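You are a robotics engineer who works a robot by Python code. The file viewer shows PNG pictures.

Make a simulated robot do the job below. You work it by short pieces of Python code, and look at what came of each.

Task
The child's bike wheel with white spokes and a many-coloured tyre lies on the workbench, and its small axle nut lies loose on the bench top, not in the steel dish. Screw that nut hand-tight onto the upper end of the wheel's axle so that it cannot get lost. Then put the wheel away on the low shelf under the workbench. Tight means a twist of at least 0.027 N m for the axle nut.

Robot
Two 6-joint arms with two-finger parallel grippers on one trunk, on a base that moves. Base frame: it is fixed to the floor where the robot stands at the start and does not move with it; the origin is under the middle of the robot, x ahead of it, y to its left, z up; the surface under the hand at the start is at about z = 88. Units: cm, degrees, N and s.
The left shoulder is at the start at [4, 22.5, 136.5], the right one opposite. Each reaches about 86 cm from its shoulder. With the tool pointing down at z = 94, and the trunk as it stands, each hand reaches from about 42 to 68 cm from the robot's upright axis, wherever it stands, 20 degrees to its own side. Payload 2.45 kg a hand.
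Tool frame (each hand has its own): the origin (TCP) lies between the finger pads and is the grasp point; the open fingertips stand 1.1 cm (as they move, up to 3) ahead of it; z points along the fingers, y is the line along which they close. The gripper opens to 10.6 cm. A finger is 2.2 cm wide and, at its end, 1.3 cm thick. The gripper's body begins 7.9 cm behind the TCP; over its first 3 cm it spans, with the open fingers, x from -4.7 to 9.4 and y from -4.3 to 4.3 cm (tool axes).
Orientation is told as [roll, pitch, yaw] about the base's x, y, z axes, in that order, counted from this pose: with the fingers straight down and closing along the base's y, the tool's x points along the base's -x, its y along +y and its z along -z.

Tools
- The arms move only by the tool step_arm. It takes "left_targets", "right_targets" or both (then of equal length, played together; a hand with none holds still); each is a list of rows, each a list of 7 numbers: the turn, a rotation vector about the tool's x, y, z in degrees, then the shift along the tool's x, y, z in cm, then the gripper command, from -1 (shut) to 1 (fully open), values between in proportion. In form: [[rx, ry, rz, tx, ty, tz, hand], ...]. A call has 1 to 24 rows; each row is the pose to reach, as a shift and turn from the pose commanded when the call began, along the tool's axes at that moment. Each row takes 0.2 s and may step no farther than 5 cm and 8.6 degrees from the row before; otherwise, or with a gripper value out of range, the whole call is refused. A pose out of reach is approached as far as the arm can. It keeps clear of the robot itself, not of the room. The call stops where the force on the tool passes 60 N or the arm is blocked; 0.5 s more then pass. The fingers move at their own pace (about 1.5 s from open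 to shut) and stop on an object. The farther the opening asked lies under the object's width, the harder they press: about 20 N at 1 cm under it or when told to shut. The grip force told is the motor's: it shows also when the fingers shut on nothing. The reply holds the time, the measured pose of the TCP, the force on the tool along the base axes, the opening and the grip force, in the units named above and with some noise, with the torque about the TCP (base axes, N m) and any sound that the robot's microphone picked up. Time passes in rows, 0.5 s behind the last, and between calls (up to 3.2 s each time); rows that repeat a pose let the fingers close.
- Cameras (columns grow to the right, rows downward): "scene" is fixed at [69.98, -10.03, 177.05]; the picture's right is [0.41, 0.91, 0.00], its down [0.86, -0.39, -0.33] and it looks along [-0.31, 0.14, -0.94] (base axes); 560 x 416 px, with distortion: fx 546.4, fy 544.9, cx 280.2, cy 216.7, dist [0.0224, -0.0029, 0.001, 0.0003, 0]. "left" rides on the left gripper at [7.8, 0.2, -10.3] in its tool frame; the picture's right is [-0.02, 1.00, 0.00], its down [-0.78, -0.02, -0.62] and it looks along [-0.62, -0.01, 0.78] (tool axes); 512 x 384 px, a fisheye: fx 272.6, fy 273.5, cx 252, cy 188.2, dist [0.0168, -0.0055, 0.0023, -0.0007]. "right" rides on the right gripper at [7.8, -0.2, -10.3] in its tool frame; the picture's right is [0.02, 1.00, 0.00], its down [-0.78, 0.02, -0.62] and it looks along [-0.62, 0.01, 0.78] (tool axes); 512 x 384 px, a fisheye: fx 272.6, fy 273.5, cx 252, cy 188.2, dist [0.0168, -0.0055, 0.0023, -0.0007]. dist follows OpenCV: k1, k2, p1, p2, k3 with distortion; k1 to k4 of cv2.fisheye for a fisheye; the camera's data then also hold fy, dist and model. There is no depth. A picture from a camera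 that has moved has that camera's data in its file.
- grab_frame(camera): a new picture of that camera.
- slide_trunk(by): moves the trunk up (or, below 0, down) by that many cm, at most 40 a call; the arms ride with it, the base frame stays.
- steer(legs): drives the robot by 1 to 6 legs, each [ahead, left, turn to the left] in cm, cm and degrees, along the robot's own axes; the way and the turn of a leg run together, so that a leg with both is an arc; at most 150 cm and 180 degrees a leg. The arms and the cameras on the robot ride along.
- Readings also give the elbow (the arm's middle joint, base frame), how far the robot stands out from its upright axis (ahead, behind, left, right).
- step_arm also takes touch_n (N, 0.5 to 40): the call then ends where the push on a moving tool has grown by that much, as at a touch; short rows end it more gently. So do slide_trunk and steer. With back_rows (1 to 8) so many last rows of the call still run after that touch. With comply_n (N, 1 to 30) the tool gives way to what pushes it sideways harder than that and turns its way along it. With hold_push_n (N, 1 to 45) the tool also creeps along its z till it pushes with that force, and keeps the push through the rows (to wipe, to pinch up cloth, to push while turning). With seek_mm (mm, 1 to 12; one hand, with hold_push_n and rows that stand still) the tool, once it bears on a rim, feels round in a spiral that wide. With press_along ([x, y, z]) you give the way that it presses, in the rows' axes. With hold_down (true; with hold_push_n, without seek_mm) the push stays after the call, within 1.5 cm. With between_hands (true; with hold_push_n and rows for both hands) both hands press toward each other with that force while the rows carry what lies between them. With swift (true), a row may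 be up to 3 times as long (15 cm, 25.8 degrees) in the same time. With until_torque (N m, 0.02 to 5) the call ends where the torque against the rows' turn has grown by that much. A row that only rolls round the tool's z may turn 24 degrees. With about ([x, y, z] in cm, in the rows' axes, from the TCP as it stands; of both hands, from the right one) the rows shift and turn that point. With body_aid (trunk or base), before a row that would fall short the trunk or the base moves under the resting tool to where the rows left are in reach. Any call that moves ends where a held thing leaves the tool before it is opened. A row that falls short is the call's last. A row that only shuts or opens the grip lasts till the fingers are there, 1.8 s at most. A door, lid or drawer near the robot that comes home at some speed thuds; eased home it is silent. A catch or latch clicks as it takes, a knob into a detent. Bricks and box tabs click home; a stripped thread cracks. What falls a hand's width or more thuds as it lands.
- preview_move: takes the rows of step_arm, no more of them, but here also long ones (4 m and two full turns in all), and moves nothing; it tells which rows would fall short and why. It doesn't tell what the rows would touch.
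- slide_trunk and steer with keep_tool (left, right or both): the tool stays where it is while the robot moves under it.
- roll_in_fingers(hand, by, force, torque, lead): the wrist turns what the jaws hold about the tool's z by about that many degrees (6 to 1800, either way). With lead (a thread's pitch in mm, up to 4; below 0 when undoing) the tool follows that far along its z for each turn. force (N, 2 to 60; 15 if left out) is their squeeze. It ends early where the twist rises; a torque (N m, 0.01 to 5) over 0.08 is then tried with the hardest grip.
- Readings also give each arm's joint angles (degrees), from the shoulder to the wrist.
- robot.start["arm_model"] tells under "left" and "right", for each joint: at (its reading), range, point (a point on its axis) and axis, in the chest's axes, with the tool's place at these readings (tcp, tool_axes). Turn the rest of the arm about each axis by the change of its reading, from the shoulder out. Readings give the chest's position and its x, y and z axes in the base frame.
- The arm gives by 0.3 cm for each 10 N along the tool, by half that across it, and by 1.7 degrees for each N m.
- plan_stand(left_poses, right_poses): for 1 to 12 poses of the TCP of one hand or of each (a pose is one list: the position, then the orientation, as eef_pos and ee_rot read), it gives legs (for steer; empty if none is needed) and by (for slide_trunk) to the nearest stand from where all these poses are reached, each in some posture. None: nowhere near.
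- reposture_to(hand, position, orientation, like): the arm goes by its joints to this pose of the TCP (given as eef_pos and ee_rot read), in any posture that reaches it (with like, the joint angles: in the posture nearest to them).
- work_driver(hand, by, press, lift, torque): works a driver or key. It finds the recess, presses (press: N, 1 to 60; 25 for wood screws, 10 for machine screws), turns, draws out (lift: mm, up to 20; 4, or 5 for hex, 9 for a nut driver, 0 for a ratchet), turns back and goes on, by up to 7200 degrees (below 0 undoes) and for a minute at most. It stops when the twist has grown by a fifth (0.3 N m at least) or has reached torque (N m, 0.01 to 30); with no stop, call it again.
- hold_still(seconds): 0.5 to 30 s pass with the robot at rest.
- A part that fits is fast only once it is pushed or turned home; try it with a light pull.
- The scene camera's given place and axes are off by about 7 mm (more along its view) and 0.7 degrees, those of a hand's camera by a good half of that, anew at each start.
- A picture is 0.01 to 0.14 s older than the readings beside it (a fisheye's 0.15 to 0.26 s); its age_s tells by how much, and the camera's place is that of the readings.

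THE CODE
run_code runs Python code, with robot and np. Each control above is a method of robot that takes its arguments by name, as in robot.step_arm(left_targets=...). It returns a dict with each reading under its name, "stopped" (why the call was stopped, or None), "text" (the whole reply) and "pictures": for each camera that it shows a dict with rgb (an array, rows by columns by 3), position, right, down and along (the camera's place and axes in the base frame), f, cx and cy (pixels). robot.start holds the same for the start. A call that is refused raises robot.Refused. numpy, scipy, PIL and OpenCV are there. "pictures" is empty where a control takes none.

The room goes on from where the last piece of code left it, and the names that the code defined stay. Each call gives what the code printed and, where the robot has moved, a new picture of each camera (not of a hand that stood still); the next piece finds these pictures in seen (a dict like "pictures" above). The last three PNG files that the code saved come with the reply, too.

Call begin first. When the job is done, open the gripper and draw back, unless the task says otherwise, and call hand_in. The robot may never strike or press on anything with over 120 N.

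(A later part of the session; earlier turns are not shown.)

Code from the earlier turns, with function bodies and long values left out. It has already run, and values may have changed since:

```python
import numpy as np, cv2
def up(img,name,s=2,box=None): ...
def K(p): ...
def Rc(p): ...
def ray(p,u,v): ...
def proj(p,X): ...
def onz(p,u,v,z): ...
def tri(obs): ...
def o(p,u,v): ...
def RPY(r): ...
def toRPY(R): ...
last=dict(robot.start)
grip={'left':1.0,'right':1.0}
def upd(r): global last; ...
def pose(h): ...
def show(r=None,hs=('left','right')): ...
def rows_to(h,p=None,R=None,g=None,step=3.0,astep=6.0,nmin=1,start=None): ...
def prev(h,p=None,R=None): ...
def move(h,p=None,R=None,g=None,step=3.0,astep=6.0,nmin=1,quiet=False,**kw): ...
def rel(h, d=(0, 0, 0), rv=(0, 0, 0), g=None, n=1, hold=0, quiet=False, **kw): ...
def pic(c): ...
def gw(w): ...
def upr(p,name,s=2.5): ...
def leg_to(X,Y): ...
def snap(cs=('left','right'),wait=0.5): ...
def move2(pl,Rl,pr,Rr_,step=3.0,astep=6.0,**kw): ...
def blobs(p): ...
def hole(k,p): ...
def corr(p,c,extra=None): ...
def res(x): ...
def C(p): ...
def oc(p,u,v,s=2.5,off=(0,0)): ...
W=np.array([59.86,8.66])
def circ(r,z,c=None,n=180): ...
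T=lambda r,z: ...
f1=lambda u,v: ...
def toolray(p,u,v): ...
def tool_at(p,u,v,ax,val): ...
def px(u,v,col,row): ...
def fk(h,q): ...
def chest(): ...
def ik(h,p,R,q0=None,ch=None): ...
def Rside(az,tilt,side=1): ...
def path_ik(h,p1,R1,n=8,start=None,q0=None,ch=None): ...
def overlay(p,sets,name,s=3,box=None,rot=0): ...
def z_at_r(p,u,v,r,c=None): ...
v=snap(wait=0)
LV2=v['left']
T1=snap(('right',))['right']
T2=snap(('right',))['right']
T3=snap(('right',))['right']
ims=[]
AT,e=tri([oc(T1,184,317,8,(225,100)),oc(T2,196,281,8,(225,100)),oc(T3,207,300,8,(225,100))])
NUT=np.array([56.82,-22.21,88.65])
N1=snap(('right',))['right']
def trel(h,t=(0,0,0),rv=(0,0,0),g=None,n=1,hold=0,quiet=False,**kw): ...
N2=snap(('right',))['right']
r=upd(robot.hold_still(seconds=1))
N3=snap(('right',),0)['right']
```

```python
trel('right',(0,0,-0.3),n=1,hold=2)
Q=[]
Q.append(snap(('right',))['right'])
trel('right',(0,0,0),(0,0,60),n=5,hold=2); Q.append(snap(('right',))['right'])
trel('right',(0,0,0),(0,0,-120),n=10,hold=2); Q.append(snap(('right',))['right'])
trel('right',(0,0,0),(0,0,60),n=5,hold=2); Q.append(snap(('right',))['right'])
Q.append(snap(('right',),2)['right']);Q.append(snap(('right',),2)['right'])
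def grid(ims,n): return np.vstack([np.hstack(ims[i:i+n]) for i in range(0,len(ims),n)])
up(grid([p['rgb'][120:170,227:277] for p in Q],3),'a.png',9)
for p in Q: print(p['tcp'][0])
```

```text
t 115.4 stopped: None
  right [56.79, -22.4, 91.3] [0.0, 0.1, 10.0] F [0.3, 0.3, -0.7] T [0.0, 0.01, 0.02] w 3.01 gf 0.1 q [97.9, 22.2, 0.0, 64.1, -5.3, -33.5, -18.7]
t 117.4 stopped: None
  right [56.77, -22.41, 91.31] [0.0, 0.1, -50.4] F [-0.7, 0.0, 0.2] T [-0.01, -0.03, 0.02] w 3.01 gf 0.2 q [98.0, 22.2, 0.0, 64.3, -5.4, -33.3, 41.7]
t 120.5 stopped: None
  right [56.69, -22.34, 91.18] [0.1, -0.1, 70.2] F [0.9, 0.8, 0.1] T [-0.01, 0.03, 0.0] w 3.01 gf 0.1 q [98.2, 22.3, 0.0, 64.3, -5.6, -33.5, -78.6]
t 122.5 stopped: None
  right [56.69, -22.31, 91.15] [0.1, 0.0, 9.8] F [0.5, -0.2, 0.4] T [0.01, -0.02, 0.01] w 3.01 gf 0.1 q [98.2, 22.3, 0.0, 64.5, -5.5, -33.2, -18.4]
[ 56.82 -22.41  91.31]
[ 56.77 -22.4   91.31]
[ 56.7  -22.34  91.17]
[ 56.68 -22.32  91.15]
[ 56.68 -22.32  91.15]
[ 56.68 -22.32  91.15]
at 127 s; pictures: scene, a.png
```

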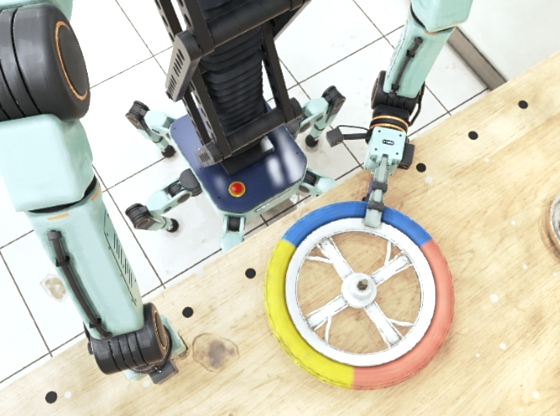

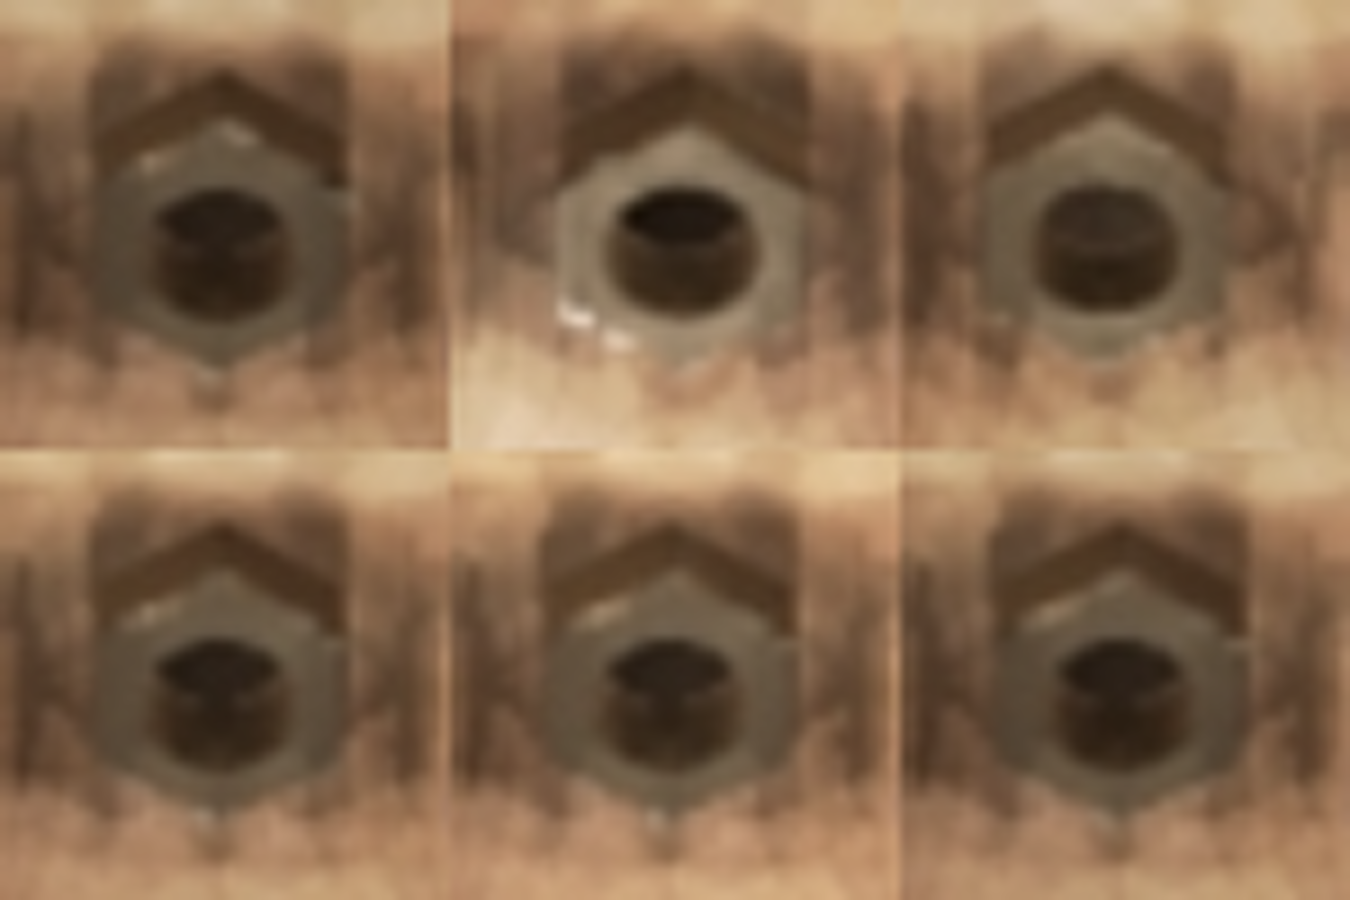

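```python
trel('right',(-0.08,0,0.22),n=1,hold=2)
N4=snap(('right',))['right']
rows=[[0,0,0,0,0,0,gw(w)] for w in (2.6,2.2,1.9,1.6,1.3,1.0,0.6)]+[[0,0,0,0,0,0,-1]]*3
grip['right']=-1
r=upd(robot.step_arm(right_targets=rows)); show(r,('right',)); print(r.get('right_mean force'))
N5=snap(('right',))['right']
trel('right',(0,0,-4),n=5,hold=1)
N6=snap(('right',))['right']
up(grid([p['rgb'][115:175,222:282] for p in (N4,N5,N6)],3),'a.png',8)
```

```text
t 127.7 stopped: None
  right [56.92, -22.29, 91.12] [0.1, 0.0, 9.9] F [-0.5, 0.5, -0.7] T [-0.01, 0.02, 0.02] w 3.01 gf 0.1 q [97.7, 22.1, 0.0, 63.8, -5.0, -33.5, -18.8]
t 130.6 stopped: None
  right [56.72, -22.35, 91.13] [0.1, -0.1, 10.0] F [-0.1, -0.1, 3.1] T [0.0, -0.02, 0.01] w 1.55 gf 19.6 q [97.7, 22.1, 0.0, 63.9, -5.1, -33.4, -18.8]
[-0.22, 0.02, 0.69]
t 132.6 stopped: None
  right [56.76, -22.25, 95.07] [0.1, 0.0, 10.0] F [-1.0, -0.3, 0.3] T [-0.01, 0.01, -0.02] w 1.55 gf 20.3 q [104.9, 23.6, 0.0, 69.7, -10.2, -34.5, -15.5]
at 133 s; pictures: scene, right, a.png
```

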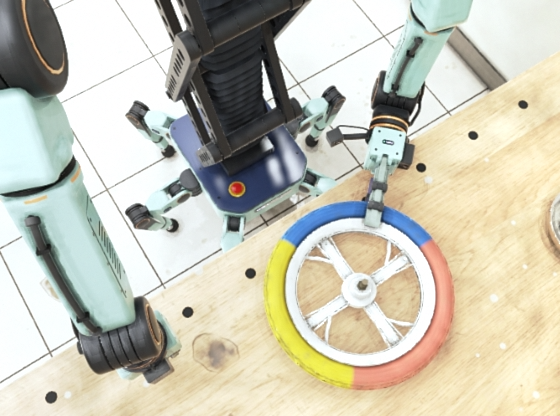

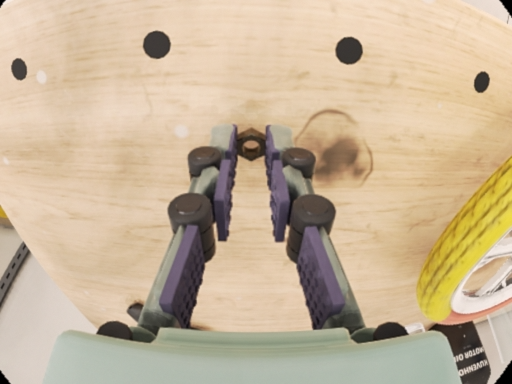

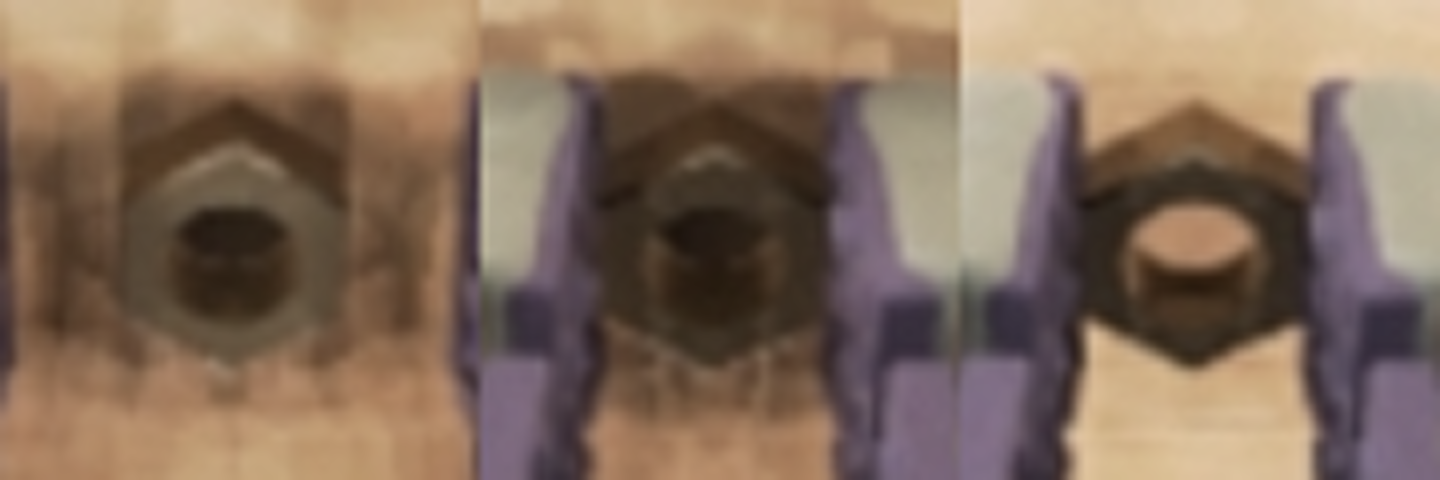

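```python
move('right',[56.8,-22.2,109],[0,0,10])
move('right',[59.9,8.53,108.5],[0,0,-17.6])
move('right',[59.9,8.53,105.0],[0,0,-17.6],step=1)
a=snap(); 
trel('right',rv=(0,0,-90),n=8,hold=2); b=snap()
def duo(vs,name):
    ims=[]
    for v in vs:
        ims.append(np.vstack([v['right']['rgb'][105:175,222:282],np.rot90(v['left']['rgb'][72:132,125:195],-1)]))
    up(np.hstack(ims),name,8)
duo([a,b],'a.png')
```

```text
t 134.5 stopped: None
  right [56.87, -22.34, 108.9] [0.1, -0.1, 10.0] F [0.6, -0.3, -0.1] T [0.0, -0.01, -0.01] w 1.55 gf 19.7 q [126.0, 26.9, 0.0, 80.2, -22.0, -44.9, -7.5]
t 137.2 stopped: None
  right [59.96, 8.56, 108.36] [-0.3, 0.1, -17.9] F [0.2, -0.2, 1.0] T [-0.03, -0.01, 0.01] w 1.55 gf 19.4 q [113.8, -13.2, 0.0, 59.7, 6.3, -53.9, 35.0]
t 138.6 stopped: None
  right [59.89, 8.56, 105.19] [0.3, 0.1, -17.4] F [0.9, -0.1, 0.3] T [0.02, 0.03, 0.01] w 1.55 gf 19.7 q [109.7, -12.9, 0.0, 58.2, 5.9, -51.2, 34.6]
t 141.2 stopped: None
  right [59.94, 8.54, 105.21] [0.3, -0.3, 72.6] F [-1.1, -0.6, -0.1] T [0.02, 0.0, 0.01] w 1.55 gf 19.5 q [109.7, -12.8, 0.0, 58.1, 6.1, -51.3, -55.5]
at 142 s; pictures: scene, right, a.png
```

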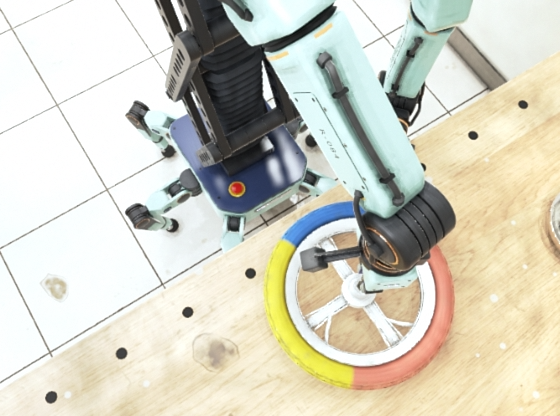

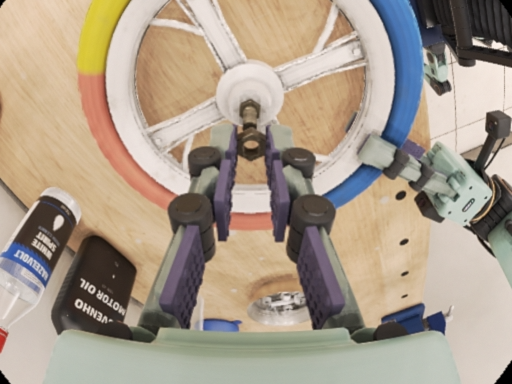

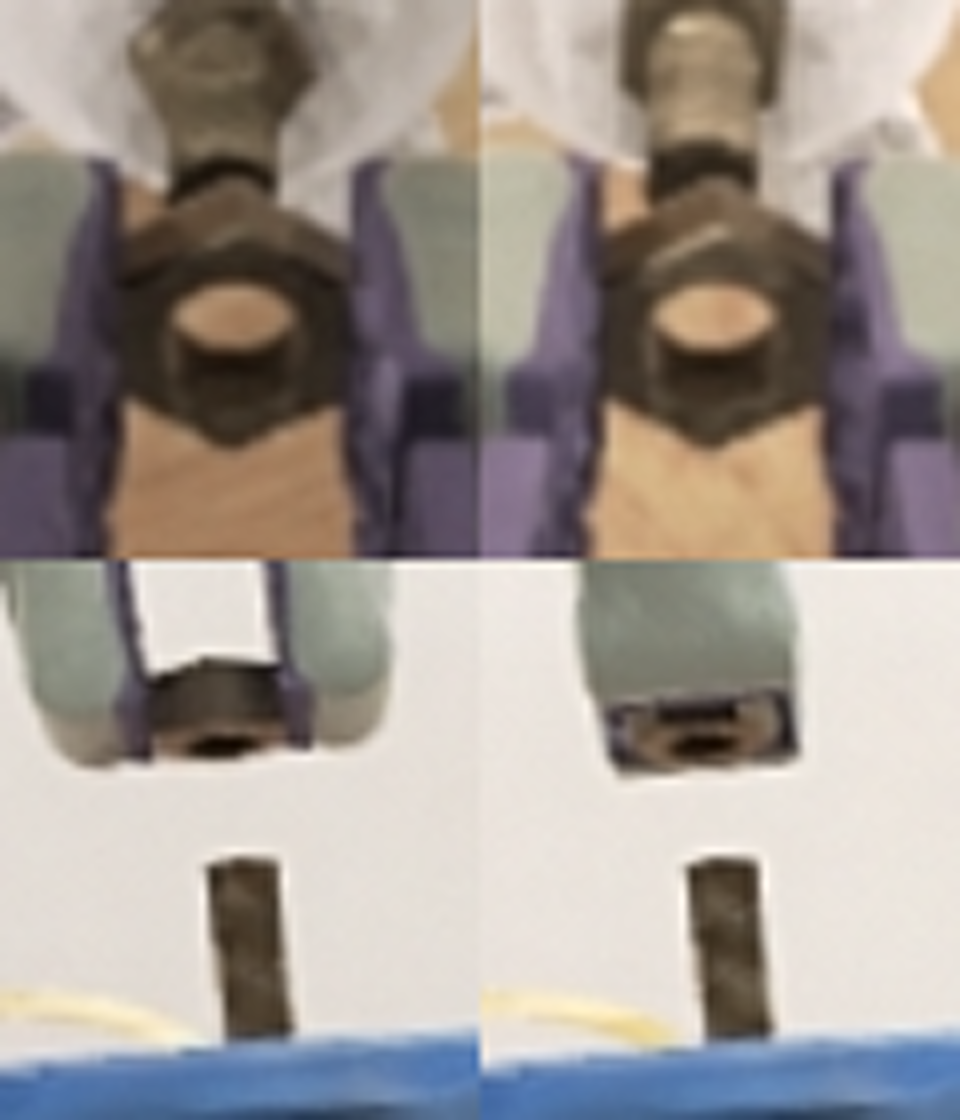

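```python
rel('right',(0.05,-0.115,-0.85),n=3,hold=2)
b=snap()
trel('right',rv=(0,0,90),n=8,hold=2); a=snap()
duo([a,b],'a.png')
```

```text
t 142.8 stopped: None
  right [59.99, 8.35, 104.24] [0.3, -0.3, 72.5] F [0.4, -0.4, -0.1] T [0.03, -0.01, -0.06] w 1.55 gf 19.6 q [108.5, -12.6, 0.0, 57.6, 5.7, -50.7, -55.3]
t 145.5 stopped: None
  right [59.99, 8.56, 104.29] [0.2, 0.0, -17.6] F [-0.8, 0.8, -0.5] T [0.0, 0.02, 0.02] w 1.55 gf 20.3 q [108.4, -12.6, 0.0, 57.4, 5.3, -50.6, 35.2]
at 146 s; pictures: scene, right, a.png
```

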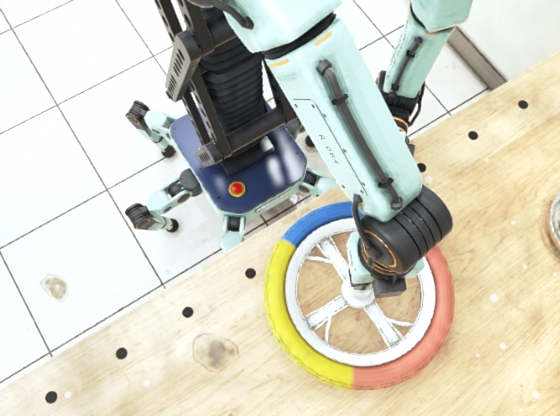

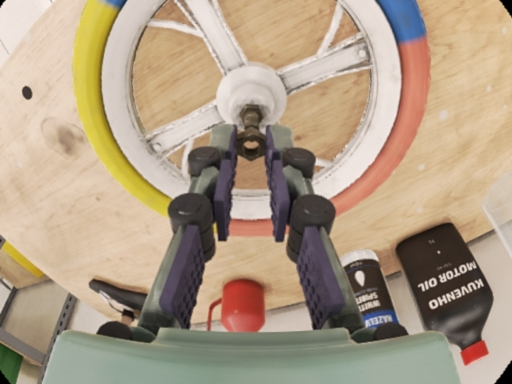

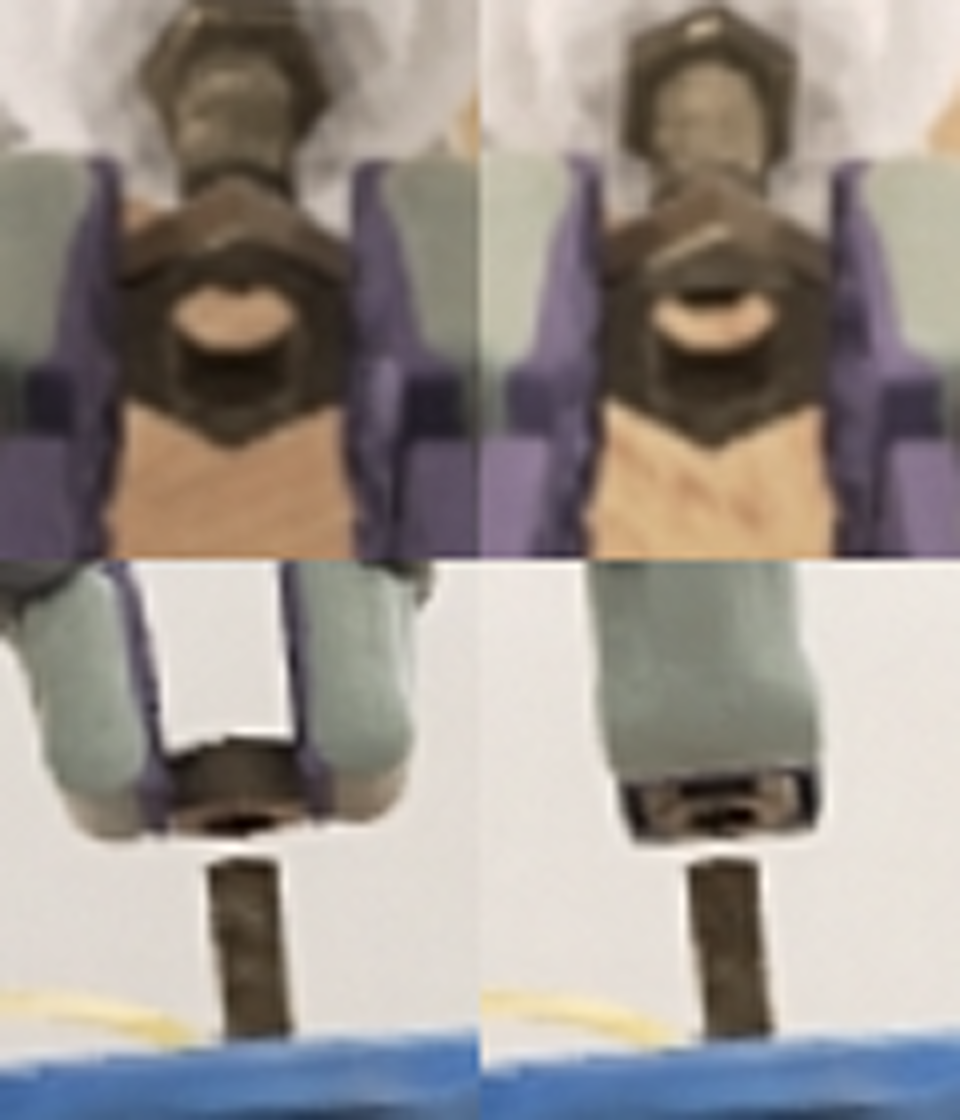

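```python
rel('right',(0.025,0,0),n=1,quiet=True)
trel('right',rv=(0,0,-180),n=15,hold=2); a=snap()
r=trel('right',(0,0,1.0),n=14,touch_n=3)
r=upd(robot.hold_still(seconds=1)); print(r['right_mean force'],r['left_mean force'],r['right_eef_pos'])
b=snap(wait=0); duo([a,b],'a.png')
```

```text
t 150.0 stopped: None
  right [60.04, 8.41, 104.31] [-0.1, -0.2, 162.5] F [0.3, -0.6, -0.1] T [0.0, -0.02, 0.05] w 1.55 gf 20.1 q [108.3, -12.6, 0.0, 57.1, 5.3, -51.1, -145.1]
t 153.2 stopped: stopped in row 11 (right hand): the force on the tool changed by as much as was asked; the commanded pose now lies on the row's line, as far along as the tool got
  right [60.02, 8.5, 103.53] [0.0, -0.3, 162.5] F [0.4, 1.3, 0.6] T [0.0, 0.01, -0.02] w 1.55 gf 20.1 q [107.5, -12.5, 0.0, 56.6, 5.0, -50.8, -144.8]
[-0.16, -0.01, 0.29] [0.01, -0.14, 0.04] [60.05, 8.53, 103.61]
at 154 s; pictures: scene, right, a.png
```

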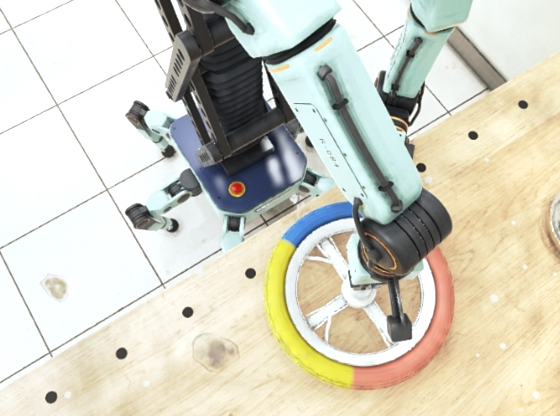

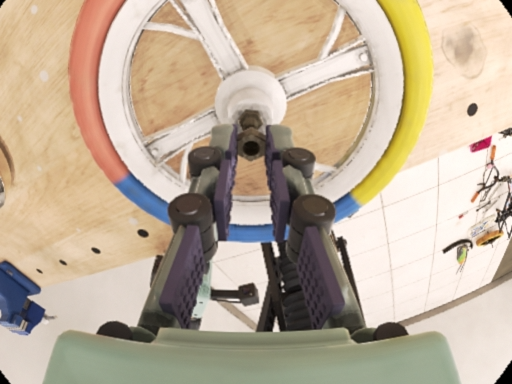

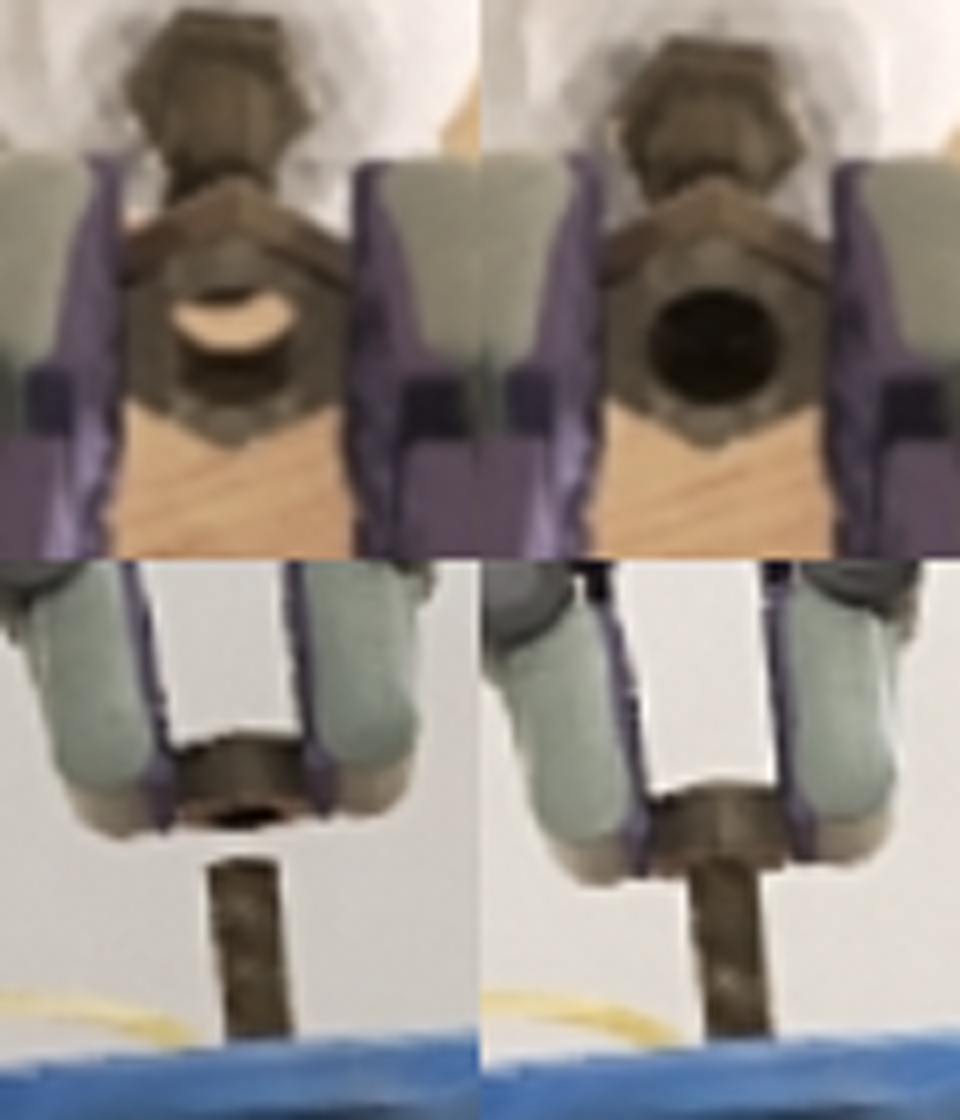

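```python
r=trel('right',rv=(0,0,180),n=18,hold=2,hold_push_n=4,until_torque=0.15); print(r['text'])
c=snap(); duo([b,c],'a.png')
```

```text
t 158.3 stopped: None
  right [59.94, 8.68, 102.18] [0.3, -0.1, -17.8] F [-1.9, 1.1, 4.1] T [-0.02, 0.04, 0.0] w 1.55 gf 19.4 q [105.7, -12.5, 0.0, 55.9, 4.7, -49.4, 35.6]
time: 158.3
left_eef_pos: [49.41, 16.27, 94.44]
left_ee_rot: [-85.4, -0.1, 53.6]
left_wrist_force: [1.1, -1.5, 0.5]
left_mean force: [1.01, -0.78, 0.76]
left_ft_torque: [-0.06, 0.02, 0.03]
left_width: 3.93
left_finger_force: 19.8
left_joint angles: [79.6, -12.8, 0.0, 81.4, -32.3, 85.3, 87.1]
left_elbow: [30.23, 30.42, 127.87]
right_eef_pos: [59.94, 8.68, 102.18]
right_ee_rot: [0.3, -0.1, -17.8]
right_wrist_force: [-1.9, 1.1, 4.1]
right_mean force: [-1.36, 0.47, 3.17]
right_ft_torque: [-0.02, 0.04, 0.0]
right_width: 1.55
right_finger_force: 19.4
right_joint angles: [105.7, -12.5, 0.0, 55.9, 4.7, -49.4, 35.6]
right_elbow: [35.31, 0.16, 142.0]
right joints allow a turn about the tool's z of: [130.0, -200.0]
trunk travel left (down, up): [-47.5, 3.0]
robot x, y, heading: [-2.15, 9.83, 9.1]
stands out: [65.8, 33.8, 39.0, 38.9]
chest position: [-2.07, 10.03, 136.4]
chest axes: [[0.9881, 0.154, 0.0002], [-0.154, 0.9881, -0.0001], [-0.0002, 0.0001, 1.0]]
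at 159 s; pictures: scene, right, a.png
```

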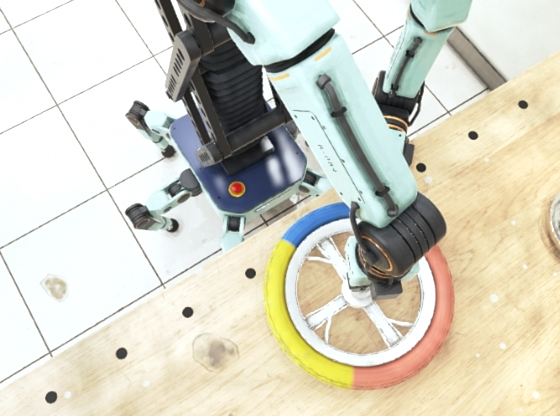

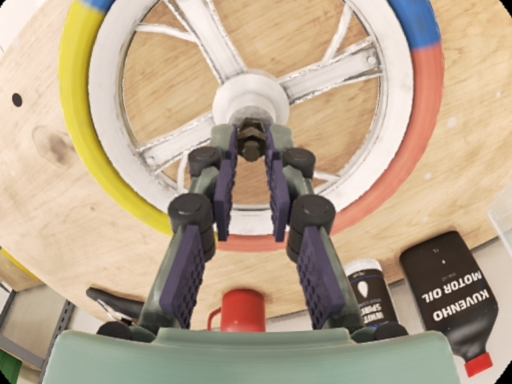

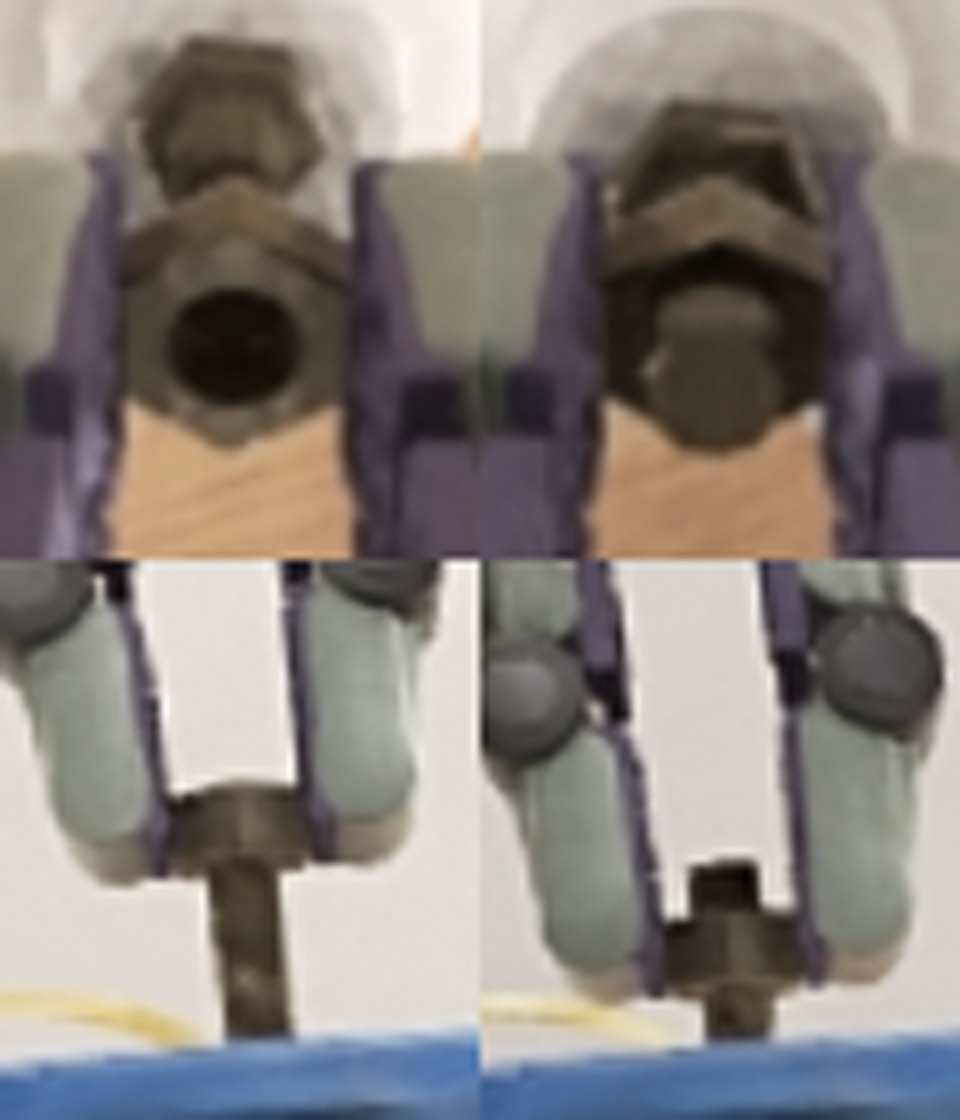

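```python
r=trel('right',rv=(0,0,120),n=12,hold=2,hold_push_n=4,until_torque=0.15); print(r.get('right_mean force'),r.get('left_mean force'))
d=snap(); duo([c,d],'a.png')
r=trel('right',(0,0,-0.25),n=3,hold=4); print(r.get('right_mean force'),r.get('left_mean force'))
e=snap(); duo([c,d,e],'a.png')
```

```text
t 161.8 stopped: None
  right [59.98, 8.66, 102.14] [-0.2, 0.2, -137.7] F [-1.6, 1.4, 4.4] T [0.04, 0.05, 0.03] w 1.55 gf 20.1 q [105.4, -12.5, 0.0, 55.3, 4.6, -49.8, 155.6]
[-1.39, 0.4, 3.88] [1.15, -0.69, -0.23]
t 163.8 stopped: None
  right [59.99, 8.48, 102.08] [-0.3, 0.2, -137.4] F [0.1, 1.8, -1.9] T [0.1, -0.01, -0.02] w 1.55 gf 20.4 q [105.7, -12.4, 0.0, 55.9, 4.8, -49.5, 155.1]
[-0.84, 2.68, -2.09] [0.3, -0.78, 1.88]
at 164 s; pictures: scene, right, a.png
```

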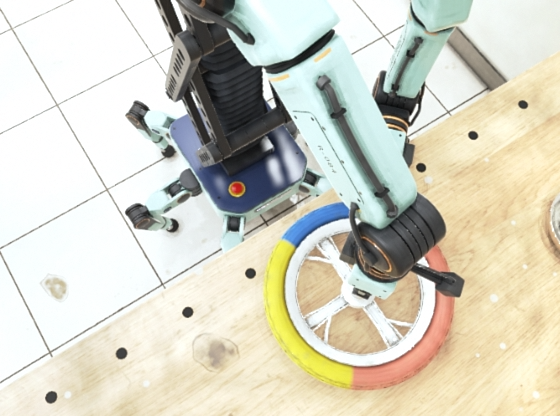

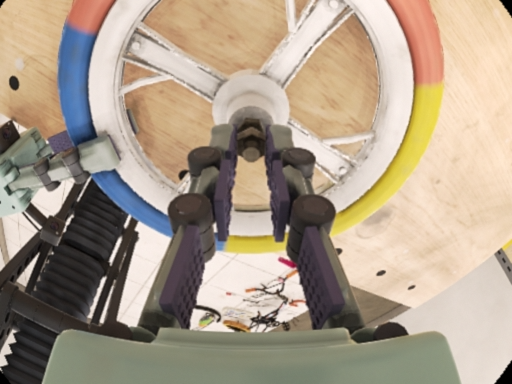

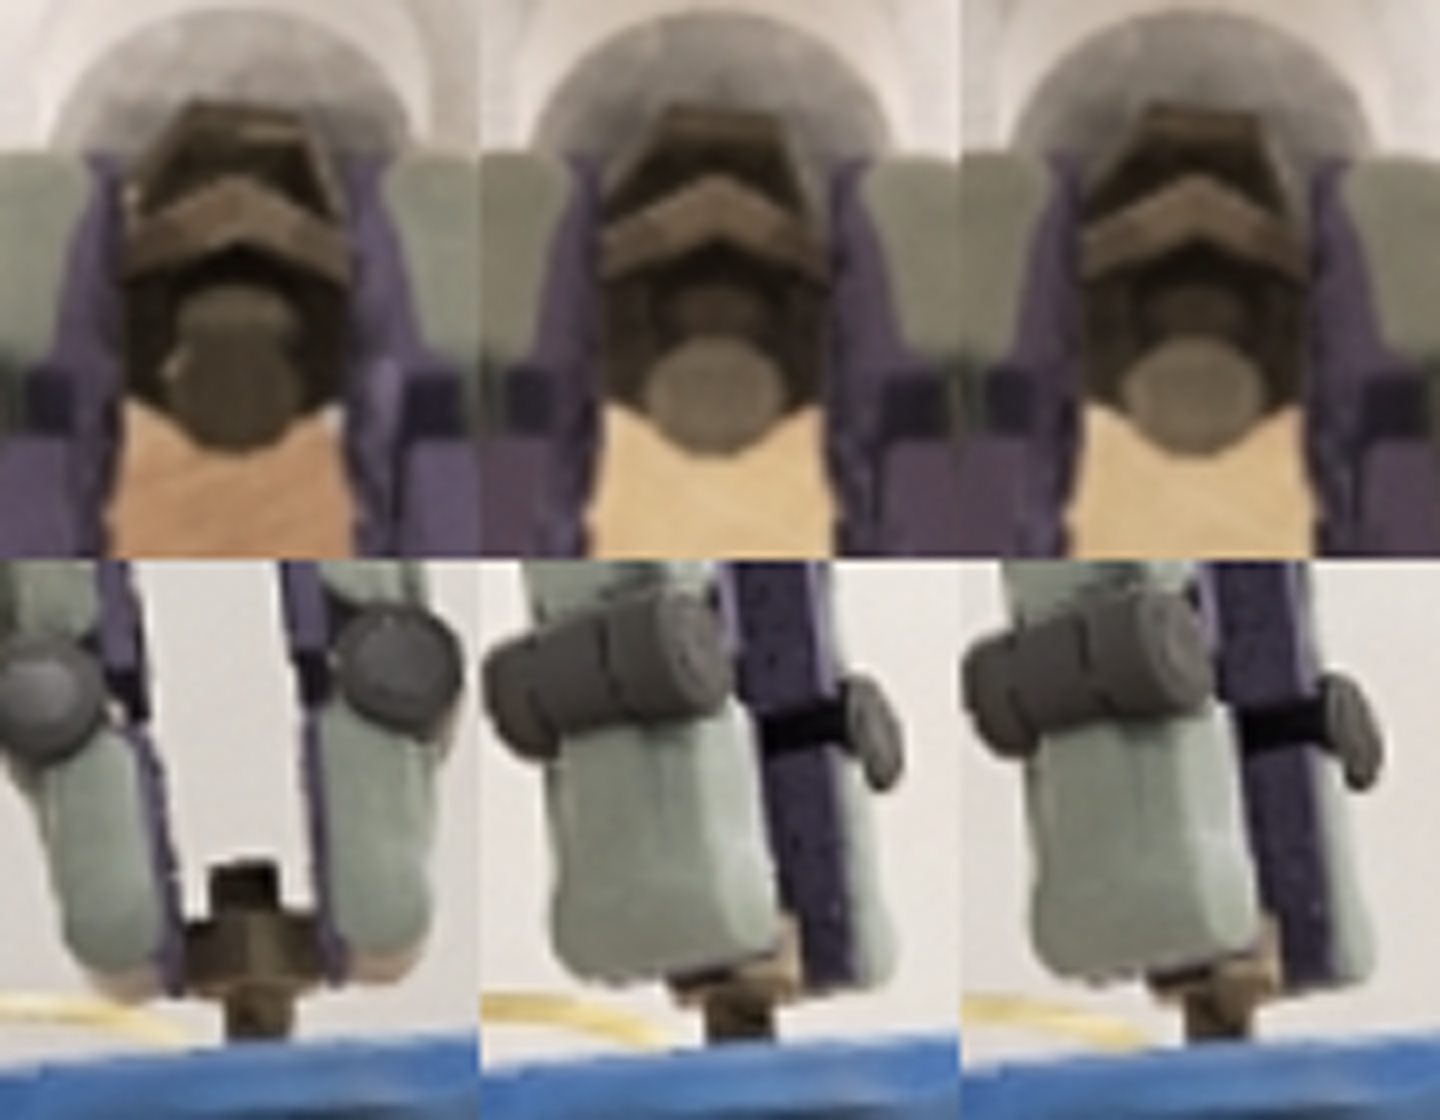

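```python
r=trel('right',(0,0,0.12),n=2,hold=4); print(r.get('right_mean force'),r.get('left_mean force'))
r=trel('right',g=gw(2.5),n=1,hold=4); print(r.get('right_mean force'),r.get('left_mean force'))
f=snap()
trel('right',rv=(0,0,-120),n=10,hold=2)
g_=snap(); duo([c,f,g_],'a.png')
```

```text
t 165.6 stopped: None
  right [59.98, 8.52, 102.08] [-0.3, 0.2, -137.3] F [-0.2, 0.9, 0.0] T [0.02, 0.02, -0.01] w 1.55 gf 20.0 q [105.7, -12.5, 0.0, 55.9, 4.7, -49.5, 155.2]
[-0.54, 1.31, -0.09] [0.24, -0.96, 0.74]
t 167.0 stopped: None
  right [59.89, 8.38, 102.08] [-0.3, 0.2, -137.3] F [0.2, -0.6, 0.3] T [0.0, -0.01, 0.02] w 2.46 gf 0.0 q [105.6, -12.4, 0.0, 55.9, 4.7, -49.4, 155.1]
[0.11, 0.16, 0.21] [-0.13, -0.19, 0.01]
t 170.0 stopped: None
  right [60.08, 8.44, 102.21] [0.0, 0.2, -17.3] F [0.1, 0.7, 0.5] T [-0.01, 0.0, -0.03] w 2.46 gf 0.0 q [105.4, -12.5, 0.0, 55.2, 4.4, -50.0, 35.3]
at 171 s; pictures: scene, right, a.png
```

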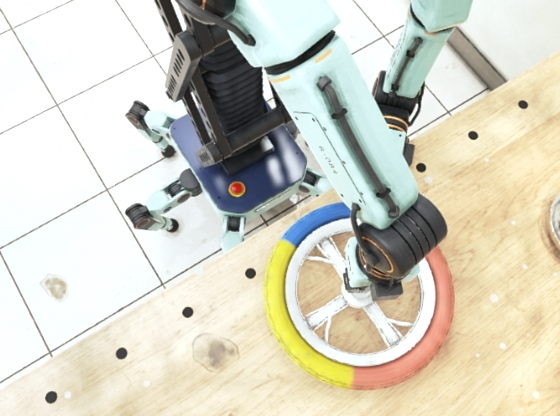

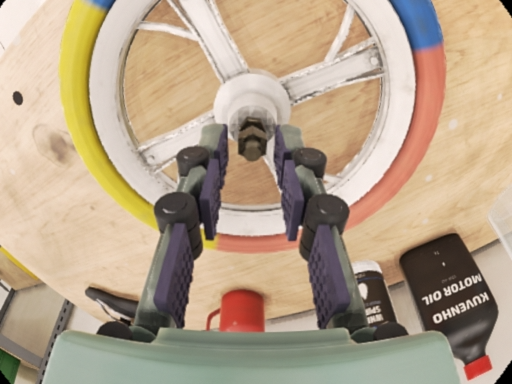

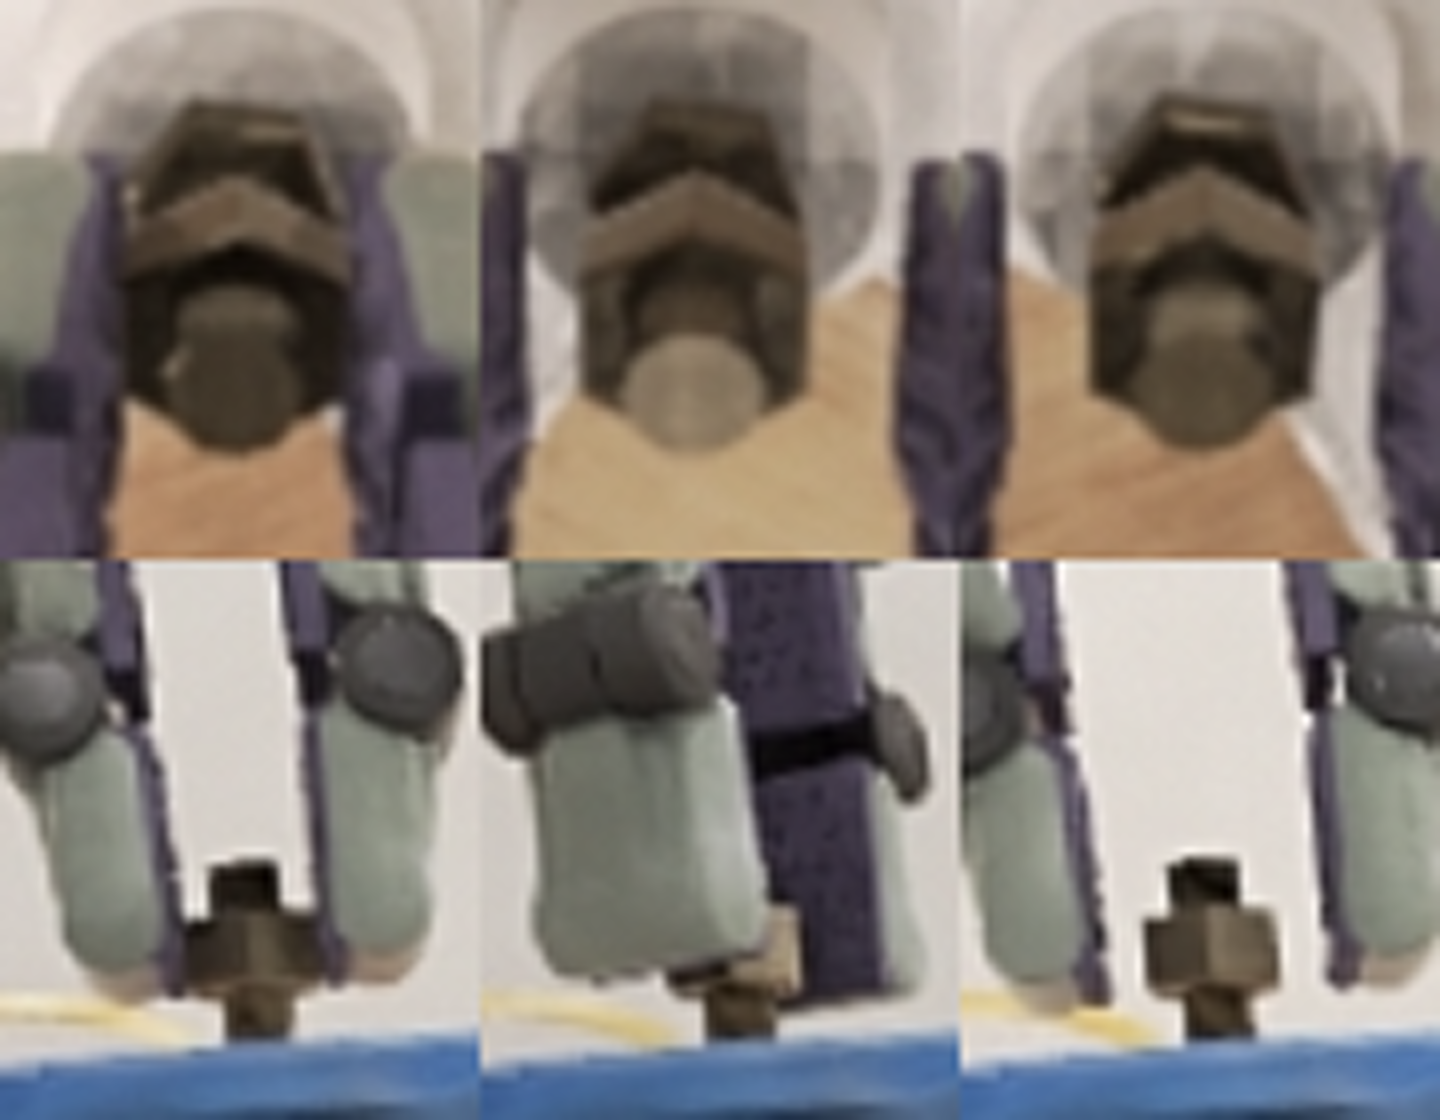

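```python
rel('right',(-0.09,0.07,0.08),n=1,hold=2)
h0=snap()
r=upd(robot.roll_in_fingers(hand='right',by=720,force=15,torque=0.06,lead=1.0)); print(r['text'])
grip['right']=gw(r['right_width'])
h1=snap(); duo([g_,h0,h1],'a.png')
```

```text
t 171.2 stopped: None
  right [59.95, 8.49, 102.39] [0.0, 0.1, -17.3] F [0.9, 0.5, -0.1] T [0.0, 0.01, -0.02] w 2.46 gf 0.0 q [105.7, -12.6, 0.0, 55.7, 4.5, -49.8, 35.5]
time: 215.6
left_eef_pos: [49.41, 16.28, 94.41]
left_ee_rot: [-85.3, -0.2, 53.6]
left_wrist_force: [0.1, 0.1, -0.4]
left_mean force: [-0.1, -0.16, -0.03]
left_ft_torque: [0.0, 0.03, -0.02]
left_width: 3.93
left_finger_force: 19.4
left_joint angles: [79.6, -12.8, 0.0, 81.4, -32.4, 85.3, 87.1]
left_elbow: [29.95, 30.76, 127.77]
right_eef_pos: [60.03, 8.5, 101.98]
right_ee_rot: [-0.2, 0.0, -18.0]
right_wrist_force: [-0.6, -0.5, 0.2]
right_mean force: [0.17, -0.31, -0.28]
right_ft_torque: [0.0, -0.05, -0.02]
right_width: 2.46
right_finger_force: 0.0
right_joint angles: [105.3, -12.7, 0.0, 55.2, 4.0, -49.9, 36.5]
right_elbow: [35.48, 0.34, 141.88]
trunk travel left (down, up): [-47.5, 3.0]
robot x, y, heading: [-2.15, 9.83, 9.1]
stands out: [65.9, 33.8, 39.0, 38.9]
chest position: [-2.02, 10.06, 136.29]
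chest axes: [[0.9881, 0.154, 0.0], [-0.154, 0.9881, 0.0], [0.0, 0.0, 1.0]]
fingers rolled: 720.0
strokes: 6
at 216 s; pictures: scene, a.png
```

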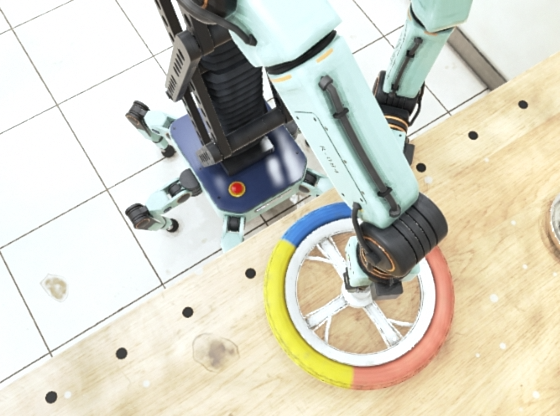

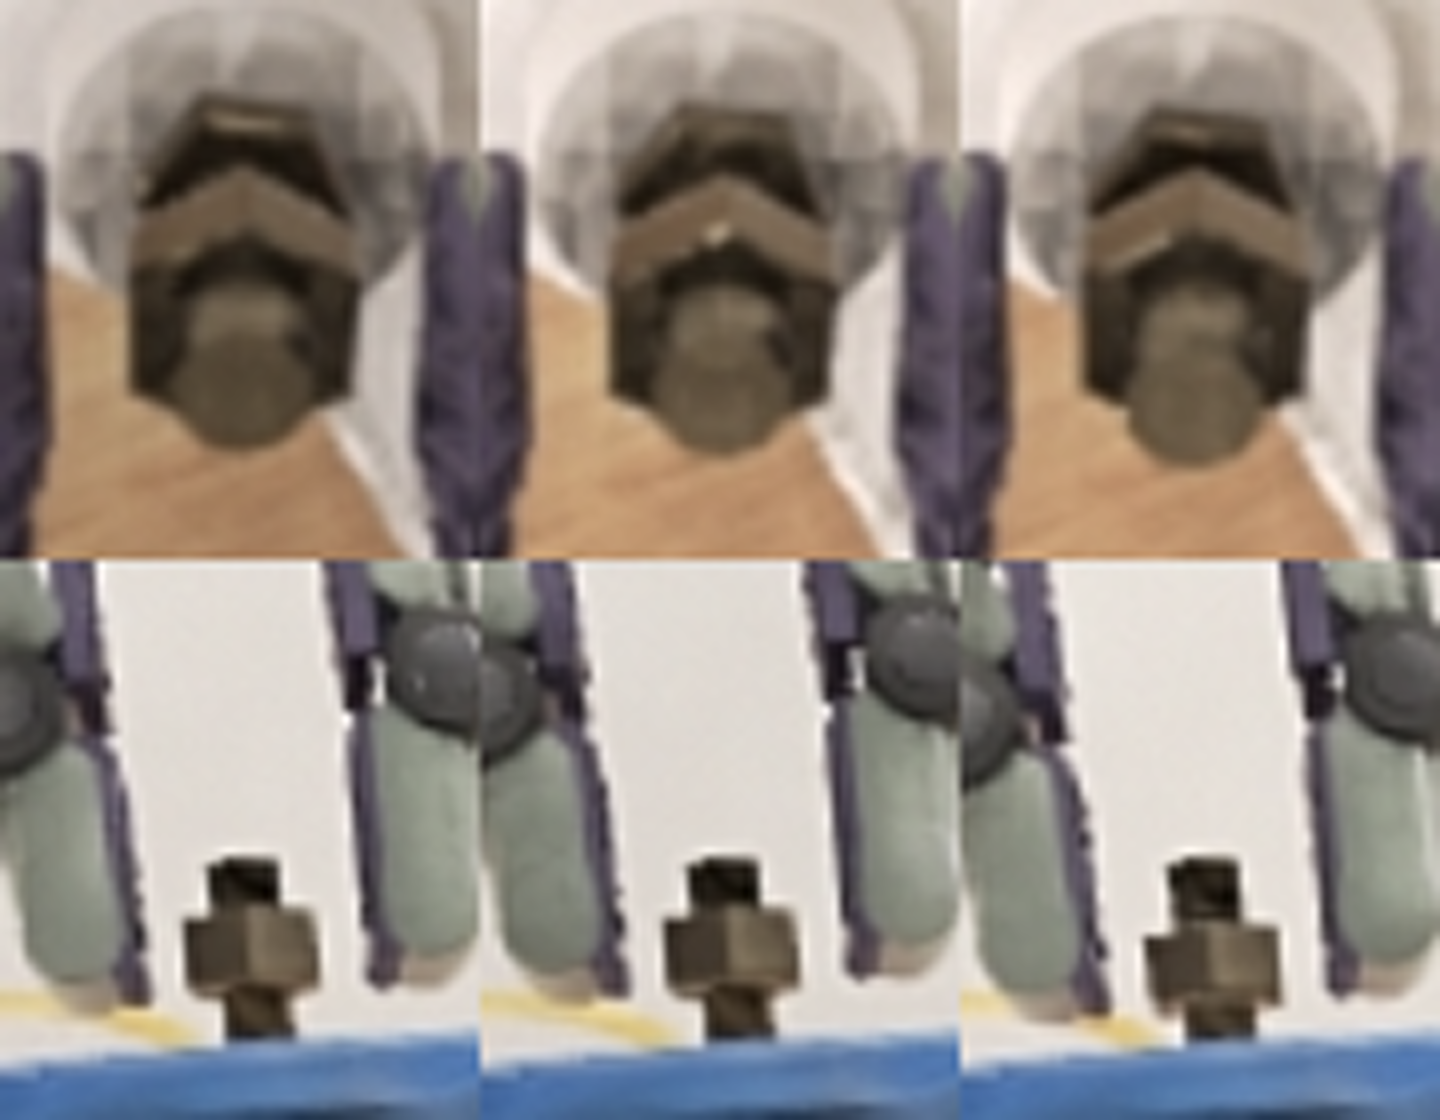

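```python
def rollp(**kw):
    r=upd(robot.roll_in_fingers(hand='right',**kw)); show(r)
    print({k:v for k,v in r.items() if not k.startswith(('left','right','chest','text','pictures','stands','trunk','robot'))}); print(r['text'].split('\n')[-3:])
    grip['right']=gw(r['right_width']); return r
r=rollp(by=1800,force=15,torque=0.06,lead=1.0)
h2=snap(); duo([h0,h1,h2],'a.png')
```

```text
t 280.8 stopped: None
  left [49.46, 16.28, 94.39] [-85.1, -0.2, 53.9] F [0.8, 0.0, -0.5] T [0.03, 0.0, 0.09] w 3.93 gf 19.8 q [79.6, -12.9, 0.0, 81.4, -32.1, 85.3, 87.0]
  right [60.02, 8.52, 102.07] [-1.0, -0.1, -142.5] F [-0.6, 0.1, -0.2] T [0.02, -0.01, -0.04] w 2.46 gf 0.1 q [105.0, -12.2, 0.0, 54.6, 5.1, -50.5, 159.9]
{'stopped': None, 'time': 280.8, 'fingers rolled': 1011.0, 'strokes': 9}
['chest axes: [[0.9881, 0.154, -0.0002], [-0.154, 0.9881, 0.0], [0.0002, 0.0, 1.0]]', 'fingers rolled: 1011.0', 'strokes: 9']
at 281 s; pictures: scene, right, a.png
```

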